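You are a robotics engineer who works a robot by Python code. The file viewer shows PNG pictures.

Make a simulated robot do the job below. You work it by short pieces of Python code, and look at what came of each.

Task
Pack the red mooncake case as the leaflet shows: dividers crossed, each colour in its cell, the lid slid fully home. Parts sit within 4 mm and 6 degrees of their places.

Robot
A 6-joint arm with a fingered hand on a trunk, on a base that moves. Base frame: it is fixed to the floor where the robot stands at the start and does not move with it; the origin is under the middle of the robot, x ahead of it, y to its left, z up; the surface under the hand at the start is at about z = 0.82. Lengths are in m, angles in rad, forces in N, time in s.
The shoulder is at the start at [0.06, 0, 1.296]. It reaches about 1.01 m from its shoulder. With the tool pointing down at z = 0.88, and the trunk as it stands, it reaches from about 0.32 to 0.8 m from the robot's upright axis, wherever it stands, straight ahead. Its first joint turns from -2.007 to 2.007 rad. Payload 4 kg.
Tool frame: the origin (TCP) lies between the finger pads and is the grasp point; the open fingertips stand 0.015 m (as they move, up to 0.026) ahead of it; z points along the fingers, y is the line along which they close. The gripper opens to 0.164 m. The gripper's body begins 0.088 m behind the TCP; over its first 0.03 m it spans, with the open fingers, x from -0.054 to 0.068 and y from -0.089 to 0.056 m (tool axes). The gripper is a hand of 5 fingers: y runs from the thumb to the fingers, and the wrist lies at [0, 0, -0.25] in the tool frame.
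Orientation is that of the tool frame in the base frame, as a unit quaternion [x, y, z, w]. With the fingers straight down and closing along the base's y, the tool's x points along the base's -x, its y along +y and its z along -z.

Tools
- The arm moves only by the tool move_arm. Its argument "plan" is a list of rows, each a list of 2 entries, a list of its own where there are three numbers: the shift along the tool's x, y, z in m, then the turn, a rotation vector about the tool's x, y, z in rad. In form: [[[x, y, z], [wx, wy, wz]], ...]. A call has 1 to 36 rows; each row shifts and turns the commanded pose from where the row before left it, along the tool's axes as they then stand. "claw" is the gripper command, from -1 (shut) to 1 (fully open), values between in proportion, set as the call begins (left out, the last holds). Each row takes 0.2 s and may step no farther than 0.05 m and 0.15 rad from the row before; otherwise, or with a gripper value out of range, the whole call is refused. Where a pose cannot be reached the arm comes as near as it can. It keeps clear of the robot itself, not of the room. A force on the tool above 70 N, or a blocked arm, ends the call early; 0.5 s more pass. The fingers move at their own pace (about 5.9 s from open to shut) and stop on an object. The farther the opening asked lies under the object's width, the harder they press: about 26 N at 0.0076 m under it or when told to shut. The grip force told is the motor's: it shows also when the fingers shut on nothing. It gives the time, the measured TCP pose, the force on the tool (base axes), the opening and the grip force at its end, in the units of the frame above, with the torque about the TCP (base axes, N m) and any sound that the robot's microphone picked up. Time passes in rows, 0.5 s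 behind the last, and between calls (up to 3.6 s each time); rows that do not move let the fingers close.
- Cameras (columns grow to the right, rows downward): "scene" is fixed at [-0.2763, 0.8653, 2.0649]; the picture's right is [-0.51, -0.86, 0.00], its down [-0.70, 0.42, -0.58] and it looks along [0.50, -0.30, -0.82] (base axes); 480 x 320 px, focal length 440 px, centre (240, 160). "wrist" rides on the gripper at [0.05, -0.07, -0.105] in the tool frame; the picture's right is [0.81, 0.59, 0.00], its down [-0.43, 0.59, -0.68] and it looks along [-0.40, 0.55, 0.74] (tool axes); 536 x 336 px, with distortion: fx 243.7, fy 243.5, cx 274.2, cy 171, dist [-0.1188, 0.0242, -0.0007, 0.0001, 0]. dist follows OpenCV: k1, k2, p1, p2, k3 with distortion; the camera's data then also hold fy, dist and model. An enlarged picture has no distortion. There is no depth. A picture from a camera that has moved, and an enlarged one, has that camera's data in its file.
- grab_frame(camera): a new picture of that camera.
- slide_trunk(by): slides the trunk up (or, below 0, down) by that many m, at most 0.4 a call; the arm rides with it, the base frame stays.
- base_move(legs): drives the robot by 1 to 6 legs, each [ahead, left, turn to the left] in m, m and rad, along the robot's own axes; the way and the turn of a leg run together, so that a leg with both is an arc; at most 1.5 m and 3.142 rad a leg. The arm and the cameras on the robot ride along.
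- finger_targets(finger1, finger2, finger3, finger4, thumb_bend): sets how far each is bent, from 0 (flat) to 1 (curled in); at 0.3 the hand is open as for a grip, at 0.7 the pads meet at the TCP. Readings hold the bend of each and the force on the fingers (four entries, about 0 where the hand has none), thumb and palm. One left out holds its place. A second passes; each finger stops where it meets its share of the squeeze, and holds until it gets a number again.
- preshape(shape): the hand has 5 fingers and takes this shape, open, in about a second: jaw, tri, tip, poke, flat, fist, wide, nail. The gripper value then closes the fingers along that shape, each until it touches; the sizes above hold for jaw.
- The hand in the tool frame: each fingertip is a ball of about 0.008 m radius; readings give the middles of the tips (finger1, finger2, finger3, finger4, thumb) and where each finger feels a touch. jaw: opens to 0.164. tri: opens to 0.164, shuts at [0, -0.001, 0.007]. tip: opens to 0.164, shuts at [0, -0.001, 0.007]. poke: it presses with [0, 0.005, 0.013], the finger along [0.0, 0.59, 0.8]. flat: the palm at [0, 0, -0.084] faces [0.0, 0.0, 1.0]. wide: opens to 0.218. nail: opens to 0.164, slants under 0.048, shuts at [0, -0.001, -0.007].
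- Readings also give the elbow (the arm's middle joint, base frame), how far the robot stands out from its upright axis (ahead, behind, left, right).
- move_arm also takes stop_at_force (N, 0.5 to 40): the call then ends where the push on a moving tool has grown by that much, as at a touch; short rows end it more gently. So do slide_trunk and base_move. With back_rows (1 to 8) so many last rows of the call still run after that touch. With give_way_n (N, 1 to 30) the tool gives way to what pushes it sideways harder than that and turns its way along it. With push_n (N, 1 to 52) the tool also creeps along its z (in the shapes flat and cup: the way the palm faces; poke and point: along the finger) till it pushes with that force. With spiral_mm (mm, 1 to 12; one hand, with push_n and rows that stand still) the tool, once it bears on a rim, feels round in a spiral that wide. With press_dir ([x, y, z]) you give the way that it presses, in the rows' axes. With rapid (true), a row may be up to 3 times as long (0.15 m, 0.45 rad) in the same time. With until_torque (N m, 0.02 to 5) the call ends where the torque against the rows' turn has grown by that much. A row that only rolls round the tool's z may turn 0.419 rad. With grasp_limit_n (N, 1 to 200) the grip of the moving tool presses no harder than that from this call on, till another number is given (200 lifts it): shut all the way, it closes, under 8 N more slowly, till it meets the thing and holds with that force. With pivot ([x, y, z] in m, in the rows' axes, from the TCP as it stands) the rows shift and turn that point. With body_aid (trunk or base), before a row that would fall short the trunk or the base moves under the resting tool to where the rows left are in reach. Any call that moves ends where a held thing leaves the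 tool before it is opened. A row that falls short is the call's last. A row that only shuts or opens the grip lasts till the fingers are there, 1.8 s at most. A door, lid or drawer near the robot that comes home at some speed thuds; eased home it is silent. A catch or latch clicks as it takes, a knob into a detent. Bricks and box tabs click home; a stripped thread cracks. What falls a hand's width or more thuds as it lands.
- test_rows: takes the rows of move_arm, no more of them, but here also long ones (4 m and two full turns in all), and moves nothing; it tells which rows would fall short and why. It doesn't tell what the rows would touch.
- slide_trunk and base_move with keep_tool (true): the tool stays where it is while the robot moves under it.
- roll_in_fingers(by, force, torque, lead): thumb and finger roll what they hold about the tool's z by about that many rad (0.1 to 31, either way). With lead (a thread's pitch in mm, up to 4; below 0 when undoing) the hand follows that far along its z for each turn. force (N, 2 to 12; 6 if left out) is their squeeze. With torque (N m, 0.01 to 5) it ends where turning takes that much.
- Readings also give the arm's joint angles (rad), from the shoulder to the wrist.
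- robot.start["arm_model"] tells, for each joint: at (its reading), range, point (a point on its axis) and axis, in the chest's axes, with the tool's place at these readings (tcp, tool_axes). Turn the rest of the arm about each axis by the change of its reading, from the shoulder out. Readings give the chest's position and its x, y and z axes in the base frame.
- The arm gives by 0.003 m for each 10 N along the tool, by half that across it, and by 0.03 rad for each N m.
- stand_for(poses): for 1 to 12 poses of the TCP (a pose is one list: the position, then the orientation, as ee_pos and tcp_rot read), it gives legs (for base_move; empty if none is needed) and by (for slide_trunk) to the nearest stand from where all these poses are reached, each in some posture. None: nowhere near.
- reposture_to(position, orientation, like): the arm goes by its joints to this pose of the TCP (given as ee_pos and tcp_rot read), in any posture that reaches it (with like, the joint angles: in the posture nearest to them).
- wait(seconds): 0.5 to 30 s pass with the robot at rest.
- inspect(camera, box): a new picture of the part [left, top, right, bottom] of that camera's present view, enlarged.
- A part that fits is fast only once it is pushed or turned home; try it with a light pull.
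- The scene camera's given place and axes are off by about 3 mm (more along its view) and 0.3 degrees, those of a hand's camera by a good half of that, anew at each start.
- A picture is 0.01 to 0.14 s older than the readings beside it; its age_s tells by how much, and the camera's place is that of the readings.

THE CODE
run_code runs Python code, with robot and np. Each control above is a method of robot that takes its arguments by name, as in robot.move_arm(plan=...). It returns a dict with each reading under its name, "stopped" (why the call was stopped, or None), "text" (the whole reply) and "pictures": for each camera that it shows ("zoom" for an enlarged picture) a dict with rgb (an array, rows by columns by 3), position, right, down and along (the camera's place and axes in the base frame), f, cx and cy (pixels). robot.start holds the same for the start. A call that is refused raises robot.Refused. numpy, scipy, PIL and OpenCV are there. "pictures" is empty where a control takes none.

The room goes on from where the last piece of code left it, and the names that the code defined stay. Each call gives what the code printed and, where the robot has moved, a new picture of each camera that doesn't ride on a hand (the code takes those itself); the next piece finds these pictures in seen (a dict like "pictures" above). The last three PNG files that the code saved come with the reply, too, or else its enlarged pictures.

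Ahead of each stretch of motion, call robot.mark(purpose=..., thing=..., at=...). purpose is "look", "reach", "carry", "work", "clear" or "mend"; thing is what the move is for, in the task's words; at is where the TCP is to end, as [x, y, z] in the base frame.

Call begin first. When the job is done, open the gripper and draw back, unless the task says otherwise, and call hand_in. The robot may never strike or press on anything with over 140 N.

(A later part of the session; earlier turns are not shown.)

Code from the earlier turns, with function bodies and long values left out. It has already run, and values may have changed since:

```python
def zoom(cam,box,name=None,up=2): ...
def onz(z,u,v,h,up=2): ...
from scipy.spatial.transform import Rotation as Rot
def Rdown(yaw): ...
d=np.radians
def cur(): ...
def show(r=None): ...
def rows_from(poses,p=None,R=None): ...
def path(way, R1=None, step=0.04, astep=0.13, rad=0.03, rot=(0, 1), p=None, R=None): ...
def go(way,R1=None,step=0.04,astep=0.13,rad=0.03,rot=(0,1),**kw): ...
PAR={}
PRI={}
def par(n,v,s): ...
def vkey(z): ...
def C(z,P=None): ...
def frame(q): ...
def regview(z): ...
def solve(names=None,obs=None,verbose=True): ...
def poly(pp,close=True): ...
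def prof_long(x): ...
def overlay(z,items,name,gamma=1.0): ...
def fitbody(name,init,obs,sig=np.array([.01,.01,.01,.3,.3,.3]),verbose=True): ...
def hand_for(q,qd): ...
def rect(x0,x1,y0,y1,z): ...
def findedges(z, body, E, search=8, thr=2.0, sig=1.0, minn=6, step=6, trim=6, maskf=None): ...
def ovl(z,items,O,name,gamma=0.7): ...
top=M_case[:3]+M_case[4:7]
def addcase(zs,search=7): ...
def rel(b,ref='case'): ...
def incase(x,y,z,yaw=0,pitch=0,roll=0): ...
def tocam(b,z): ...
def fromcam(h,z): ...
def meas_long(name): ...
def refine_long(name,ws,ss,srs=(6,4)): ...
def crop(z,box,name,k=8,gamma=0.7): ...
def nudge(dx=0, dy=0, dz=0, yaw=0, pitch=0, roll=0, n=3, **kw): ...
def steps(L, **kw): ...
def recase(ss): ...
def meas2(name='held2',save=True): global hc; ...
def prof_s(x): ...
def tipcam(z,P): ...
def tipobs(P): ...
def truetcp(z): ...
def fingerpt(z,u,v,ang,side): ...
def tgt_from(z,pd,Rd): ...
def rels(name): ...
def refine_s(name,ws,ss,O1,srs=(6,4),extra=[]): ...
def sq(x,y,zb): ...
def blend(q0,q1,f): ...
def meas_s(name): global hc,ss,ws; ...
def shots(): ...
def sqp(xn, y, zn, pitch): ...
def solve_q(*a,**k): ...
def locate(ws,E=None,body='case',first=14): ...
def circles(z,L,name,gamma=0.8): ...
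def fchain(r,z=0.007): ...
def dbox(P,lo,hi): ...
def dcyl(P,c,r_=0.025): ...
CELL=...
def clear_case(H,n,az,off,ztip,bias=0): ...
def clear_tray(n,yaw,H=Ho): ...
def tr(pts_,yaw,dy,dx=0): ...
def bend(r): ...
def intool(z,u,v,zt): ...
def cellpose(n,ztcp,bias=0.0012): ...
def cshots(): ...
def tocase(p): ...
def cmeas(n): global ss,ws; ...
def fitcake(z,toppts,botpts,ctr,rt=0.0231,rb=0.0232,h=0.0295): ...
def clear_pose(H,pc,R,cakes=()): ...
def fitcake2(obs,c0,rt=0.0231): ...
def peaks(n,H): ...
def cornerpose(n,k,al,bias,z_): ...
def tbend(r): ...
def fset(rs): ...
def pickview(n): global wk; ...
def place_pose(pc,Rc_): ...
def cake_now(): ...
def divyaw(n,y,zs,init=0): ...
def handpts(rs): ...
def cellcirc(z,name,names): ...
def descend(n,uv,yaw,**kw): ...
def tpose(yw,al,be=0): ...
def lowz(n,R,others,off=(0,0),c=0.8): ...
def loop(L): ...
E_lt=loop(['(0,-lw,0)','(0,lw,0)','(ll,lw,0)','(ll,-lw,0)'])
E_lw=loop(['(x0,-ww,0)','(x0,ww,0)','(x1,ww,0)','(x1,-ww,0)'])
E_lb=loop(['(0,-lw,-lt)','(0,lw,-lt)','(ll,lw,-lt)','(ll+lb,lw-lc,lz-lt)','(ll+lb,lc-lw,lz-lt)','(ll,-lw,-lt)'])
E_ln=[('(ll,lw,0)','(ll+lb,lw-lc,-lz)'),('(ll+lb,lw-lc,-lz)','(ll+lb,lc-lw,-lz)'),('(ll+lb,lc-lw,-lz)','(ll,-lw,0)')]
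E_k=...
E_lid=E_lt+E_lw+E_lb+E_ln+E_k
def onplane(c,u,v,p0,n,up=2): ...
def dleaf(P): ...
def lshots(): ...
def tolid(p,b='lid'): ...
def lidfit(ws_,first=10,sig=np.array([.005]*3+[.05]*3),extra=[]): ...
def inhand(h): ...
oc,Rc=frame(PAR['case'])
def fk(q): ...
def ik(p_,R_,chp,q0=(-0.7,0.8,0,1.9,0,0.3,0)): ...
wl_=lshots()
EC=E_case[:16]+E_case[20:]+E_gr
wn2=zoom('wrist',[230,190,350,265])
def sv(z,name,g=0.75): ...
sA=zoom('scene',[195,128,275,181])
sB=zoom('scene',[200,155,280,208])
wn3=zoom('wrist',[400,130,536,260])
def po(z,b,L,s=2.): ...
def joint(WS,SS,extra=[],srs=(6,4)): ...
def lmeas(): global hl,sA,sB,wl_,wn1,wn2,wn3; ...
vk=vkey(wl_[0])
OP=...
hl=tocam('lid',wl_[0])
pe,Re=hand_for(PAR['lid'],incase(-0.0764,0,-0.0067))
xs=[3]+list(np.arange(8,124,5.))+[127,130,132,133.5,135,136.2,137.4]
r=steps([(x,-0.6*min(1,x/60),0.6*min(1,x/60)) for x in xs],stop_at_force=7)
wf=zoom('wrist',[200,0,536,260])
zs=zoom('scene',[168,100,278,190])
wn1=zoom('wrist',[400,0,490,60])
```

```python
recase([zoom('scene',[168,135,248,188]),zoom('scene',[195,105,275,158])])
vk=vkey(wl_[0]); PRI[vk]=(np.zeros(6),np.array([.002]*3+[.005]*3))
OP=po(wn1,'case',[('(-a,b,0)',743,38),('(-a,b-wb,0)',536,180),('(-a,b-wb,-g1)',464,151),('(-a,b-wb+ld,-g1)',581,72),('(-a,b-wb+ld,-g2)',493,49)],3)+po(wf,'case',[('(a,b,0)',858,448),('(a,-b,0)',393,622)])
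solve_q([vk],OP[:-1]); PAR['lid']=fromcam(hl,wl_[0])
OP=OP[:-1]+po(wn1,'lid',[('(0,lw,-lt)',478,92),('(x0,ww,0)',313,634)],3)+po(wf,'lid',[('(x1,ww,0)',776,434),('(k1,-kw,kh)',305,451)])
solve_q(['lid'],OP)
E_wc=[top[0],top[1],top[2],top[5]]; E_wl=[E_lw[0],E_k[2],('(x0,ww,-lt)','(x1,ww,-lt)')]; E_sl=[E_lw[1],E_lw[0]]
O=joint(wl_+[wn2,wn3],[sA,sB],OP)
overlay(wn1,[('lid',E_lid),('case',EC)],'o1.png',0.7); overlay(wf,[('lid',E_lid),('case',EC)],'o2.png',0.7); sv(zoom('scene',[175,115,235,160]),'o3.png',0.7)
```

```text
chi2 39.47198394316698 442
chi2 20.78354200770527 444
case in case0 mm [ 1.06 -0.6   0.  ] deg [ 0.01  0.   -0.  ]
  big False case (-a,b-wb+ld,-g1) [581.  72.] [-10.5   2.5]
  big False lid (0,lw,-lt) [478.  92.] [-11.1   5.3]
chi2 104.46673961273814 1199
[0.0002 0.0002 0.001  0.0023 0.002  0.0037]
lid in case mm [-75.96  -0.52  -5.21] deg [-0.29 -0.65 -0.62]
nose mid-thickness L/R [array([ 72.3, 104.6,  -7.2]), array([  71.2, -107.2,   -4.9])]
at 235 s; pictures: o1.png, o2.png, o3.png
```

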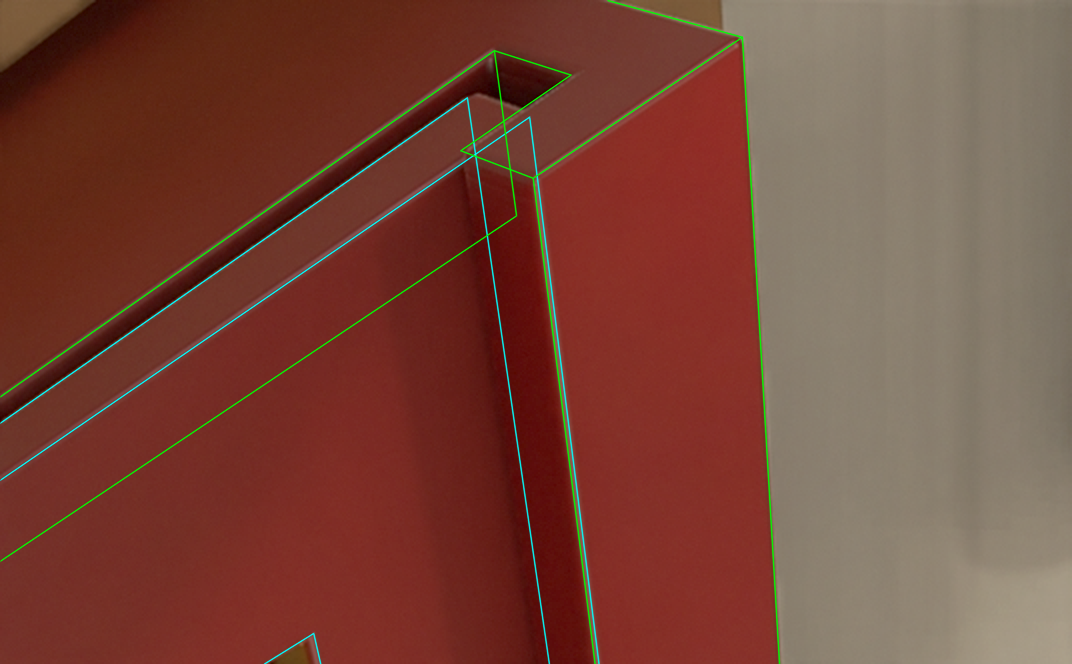

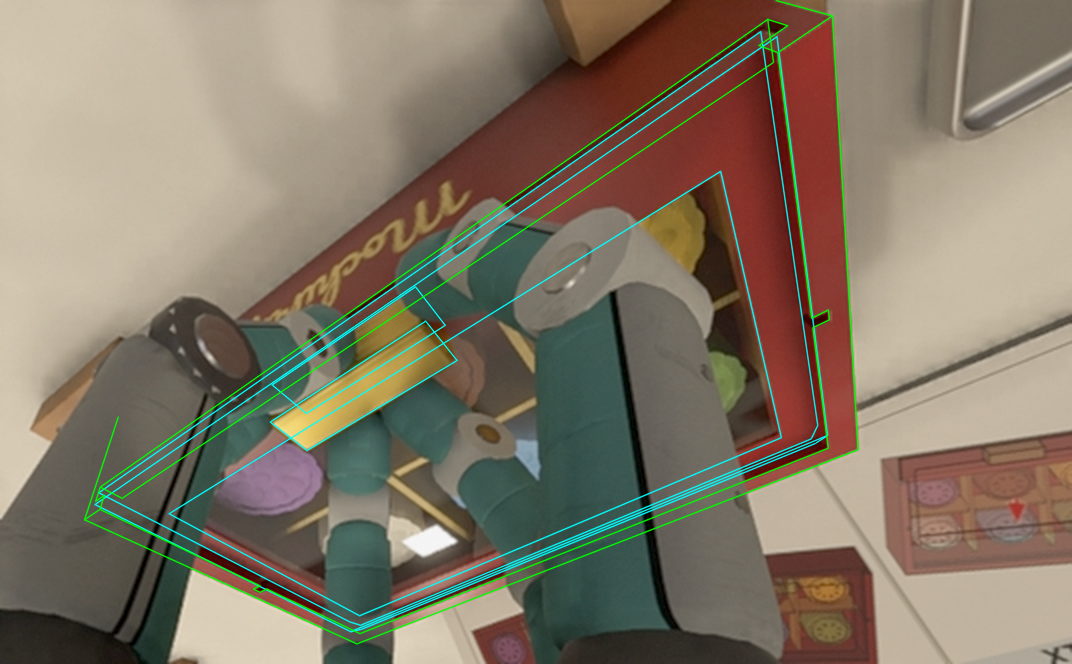

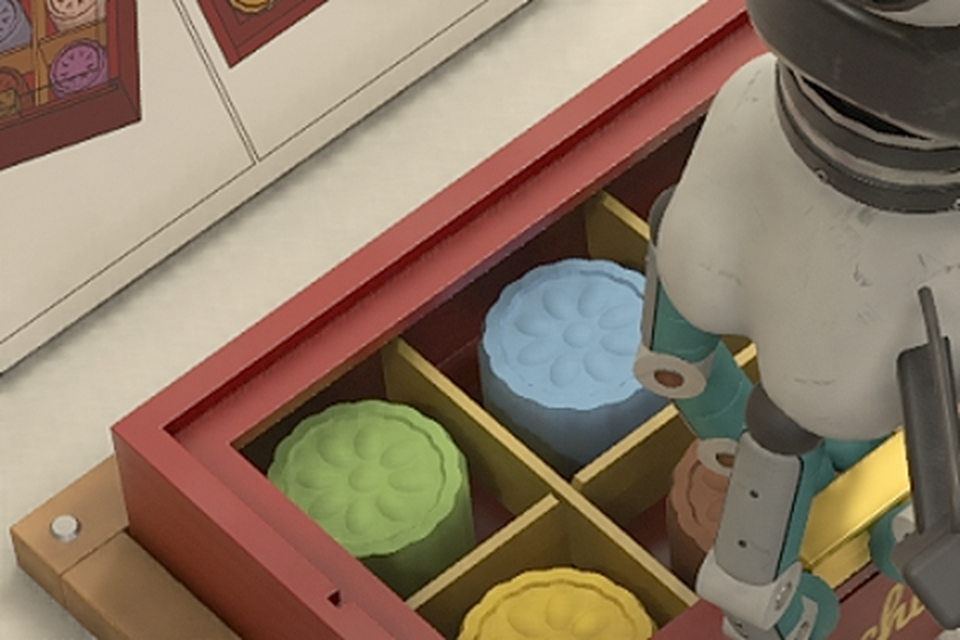

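```python
robot.mark(purpose='clear',thing='lid',at=[0.45,0.28,1.0])
r=fset([0.042,0.028,0.028,0.042,0.026]); show(); print(r['fingertips'])
if max(r['finger forces'])<0.6:
    p,R=cur(); way=[[p[0]-0.002,p[1],0.95],[0.45,0.28,1.0]]
    t_=robot.test_rows(plan=rows_from(path(way,Rdown(d(-78)),0.025,0.13,0.03,(0.25,1))))['text']; print(t_)
    if t_.startswith('every'):
        r=go(way,Rdown(d(-78)),step=0.025,rot=(0.25,1),claw=1)
recase([zoom('scene',[168,135,248,188]),zoom('scene',[195,105,275,158])])
zs=zoom('scene',[175,108,265,180],'o1.png'); cellcirc(zs,'o2.png',list(CELL)); sv(zoom('scene',[172,85,232,130]),'o3.png',0.8)
```

```text
t 236.1 stop None p [0.4889 0.4478 0.8891] yaw -78.78 z [ 0.1032  0.0471 -0.9935] F [0.3, 0.4, -0.1] T [-0.02, 0.01, -0.01] gap 0.0281 ff 0.1 [0.1, 0.1, 0.0, 0.0, 0.1, 0.0]
[[0.041, -0.0138, 0.0069], [0.0158, 0.0227, 0.007], [-0.0167, 0.023, 0.0066], [-0.04, -0.0133, 0.0072], [0.0005, -0.0265, 0.0072]]
every row is in reach
fingertips at the last pose, as now bent (base frame): [[0.427, 0.317, 0.992], [0.468, 0.3, 0.992], [0.475, 0.268, 0.992], [0.444, 0.237, 0.992], [0.423, 0.274, 0.992]]
12 rows t 239.0 stop None p [0.4483 0.2805 0.9977] yaw -78.07 z [-0.0003  0.0028 -1.    ] F [-0.4, -0.1, 0.3] T [0.03, -0.01, -0.03] gap 0.163 ff 0.0 [0.0, 0.0, 0.0, 0.0, 0.1, 0.0]
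chi2 62.15925872177131 564
chi2 62.56781261660957 570
case in case0 mm [ 1.37 -0.63  0.  ] deg [ 0.05  0.   -0.  ]
at 239 s; pictures: scene, o1.png, o2.png, o3.png
```

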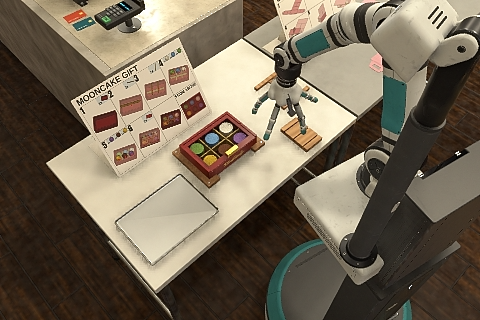

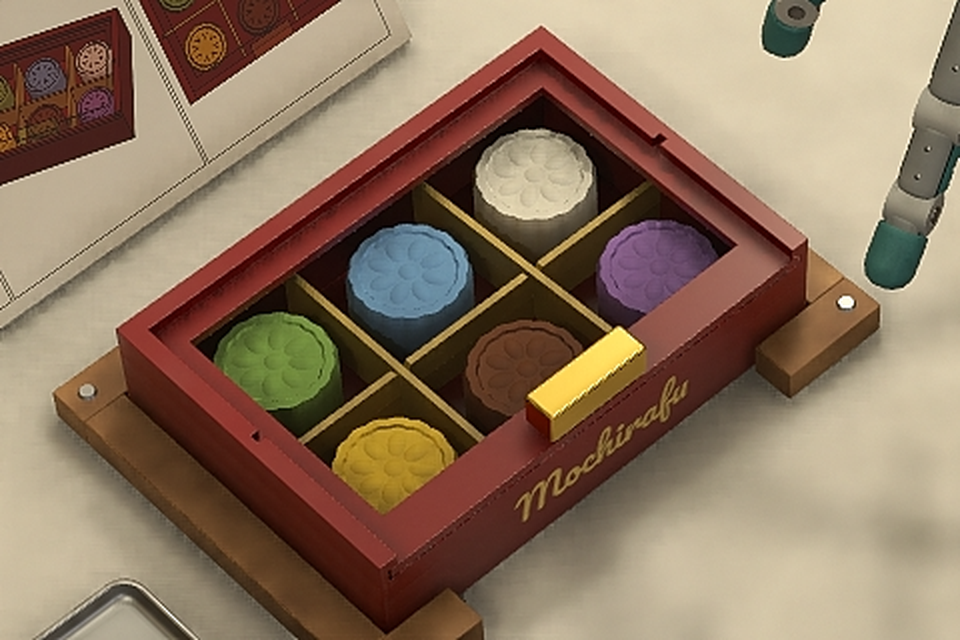

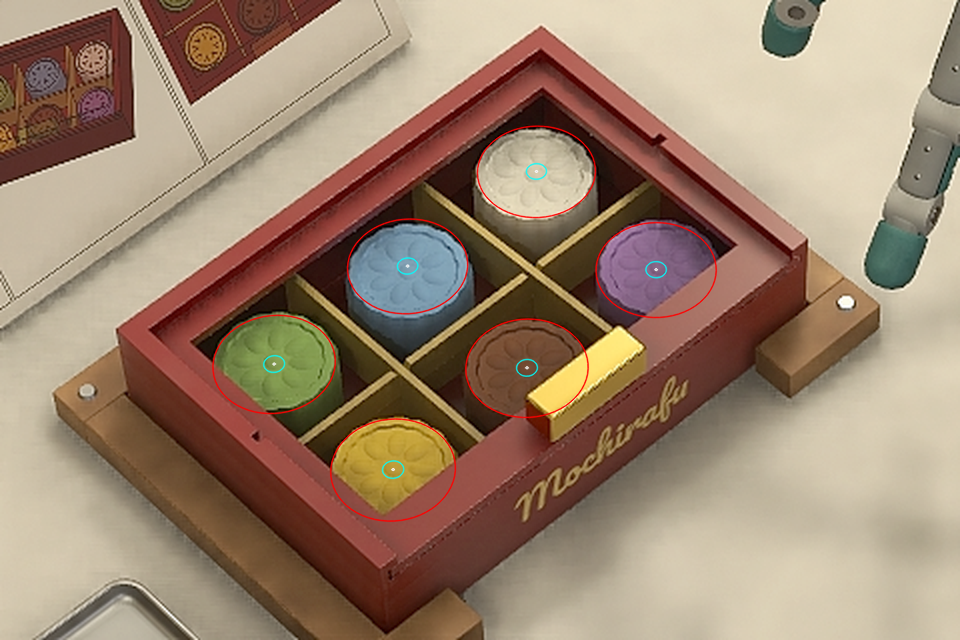

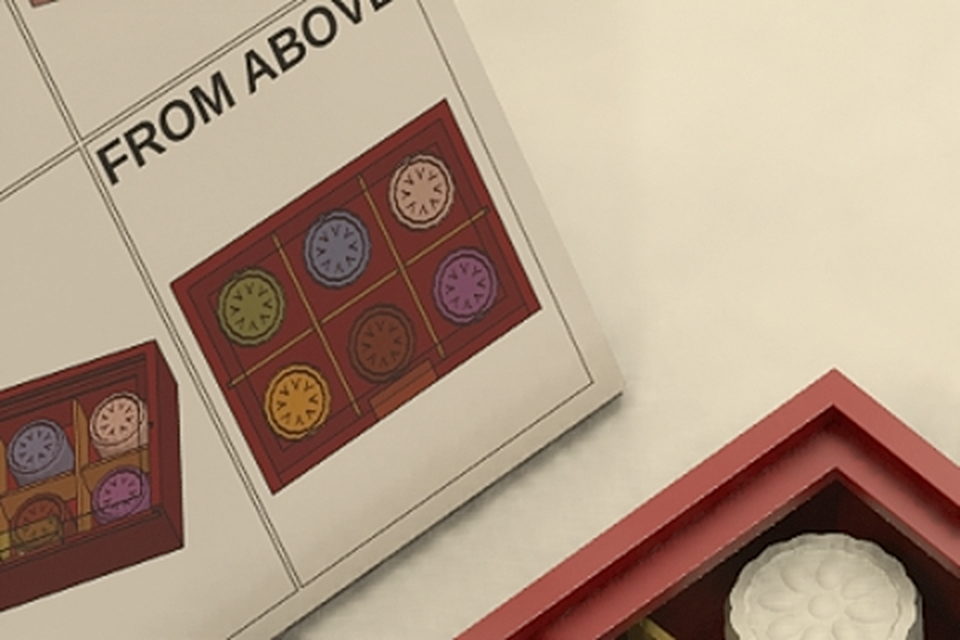

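```python
par('lid',incase(-0.076,0,-0.0069),np.array([.003,.003,.0002,.02,.001,.001]))
OP=po(zs,'lid',[('(x1,ww,0)',191,341),('(x1,-ww,0)',542,88),('(x0,-ww,0)',736,244),('(x0,ww,0)',387,514)],1.5)
solve(['lid'],OP,False); rel('lid','case')
O=findedges(zs,'lid',E_lw,search=3,minn=10); solve(['lid'],O+OP,False); rel('lid','case')
oc,Rc=frame(PAR['case'])
for n,uv in dict(green=(274,361),blue=(407,271),white=(535,174),yellow=(393,467),brown=(527,368),purple=(657,267)).items():
    e=tocase(onz(C(zs),*uv,oc[2]-0.0212))[:2]-np.array(CELL[n])*1000; print(n,e,np.linalg.norm(e).round(1))
overlay(zs,[('lid',E_lw+E_k),('case',EC)],'o1.png',0.8)
```

```text
chi2 11.60168058184934 8
lid in case mm [-76.35  -1.37  -6.93] deg [0.22 0.01 0.02]
chi2 23.654948725169973 202
lid in case mm [-76.16  -0.72  -6.98] deg [-0.    0.05  0.03]
green [ 0.8 -0.9] 1.2
blue [-2.   1.9] 2.8
white [-0.9  1.3] 1.6
yellow [ 0.6 -0.8] 1.0
brown [-0.4  0.1] 0.4
purple [ 0.4 -1.1] 1.2
at 239 s; pictures: o1.png
```

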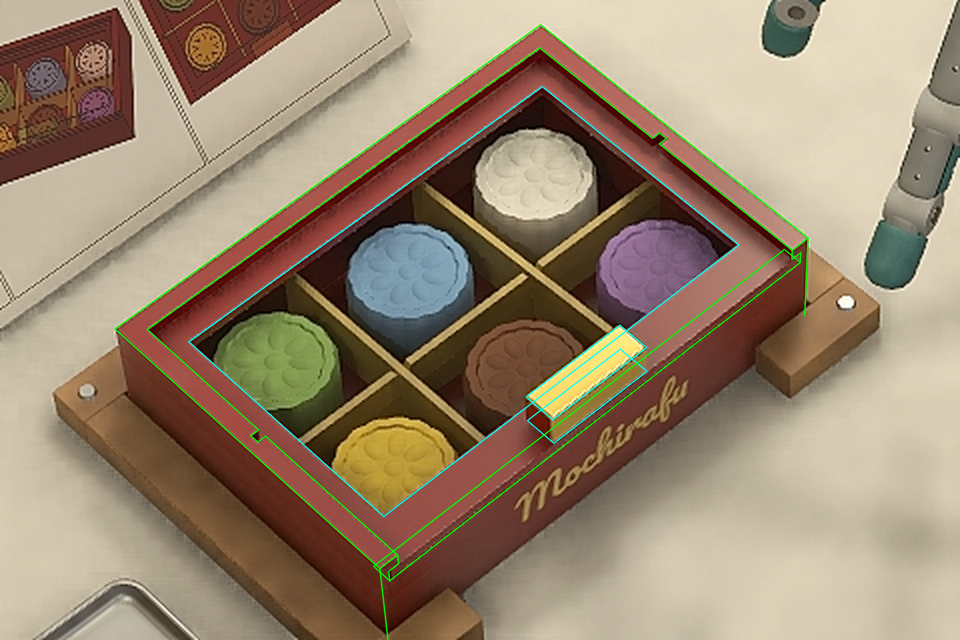

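Request:
hand_in()

```text
Handed in.
```

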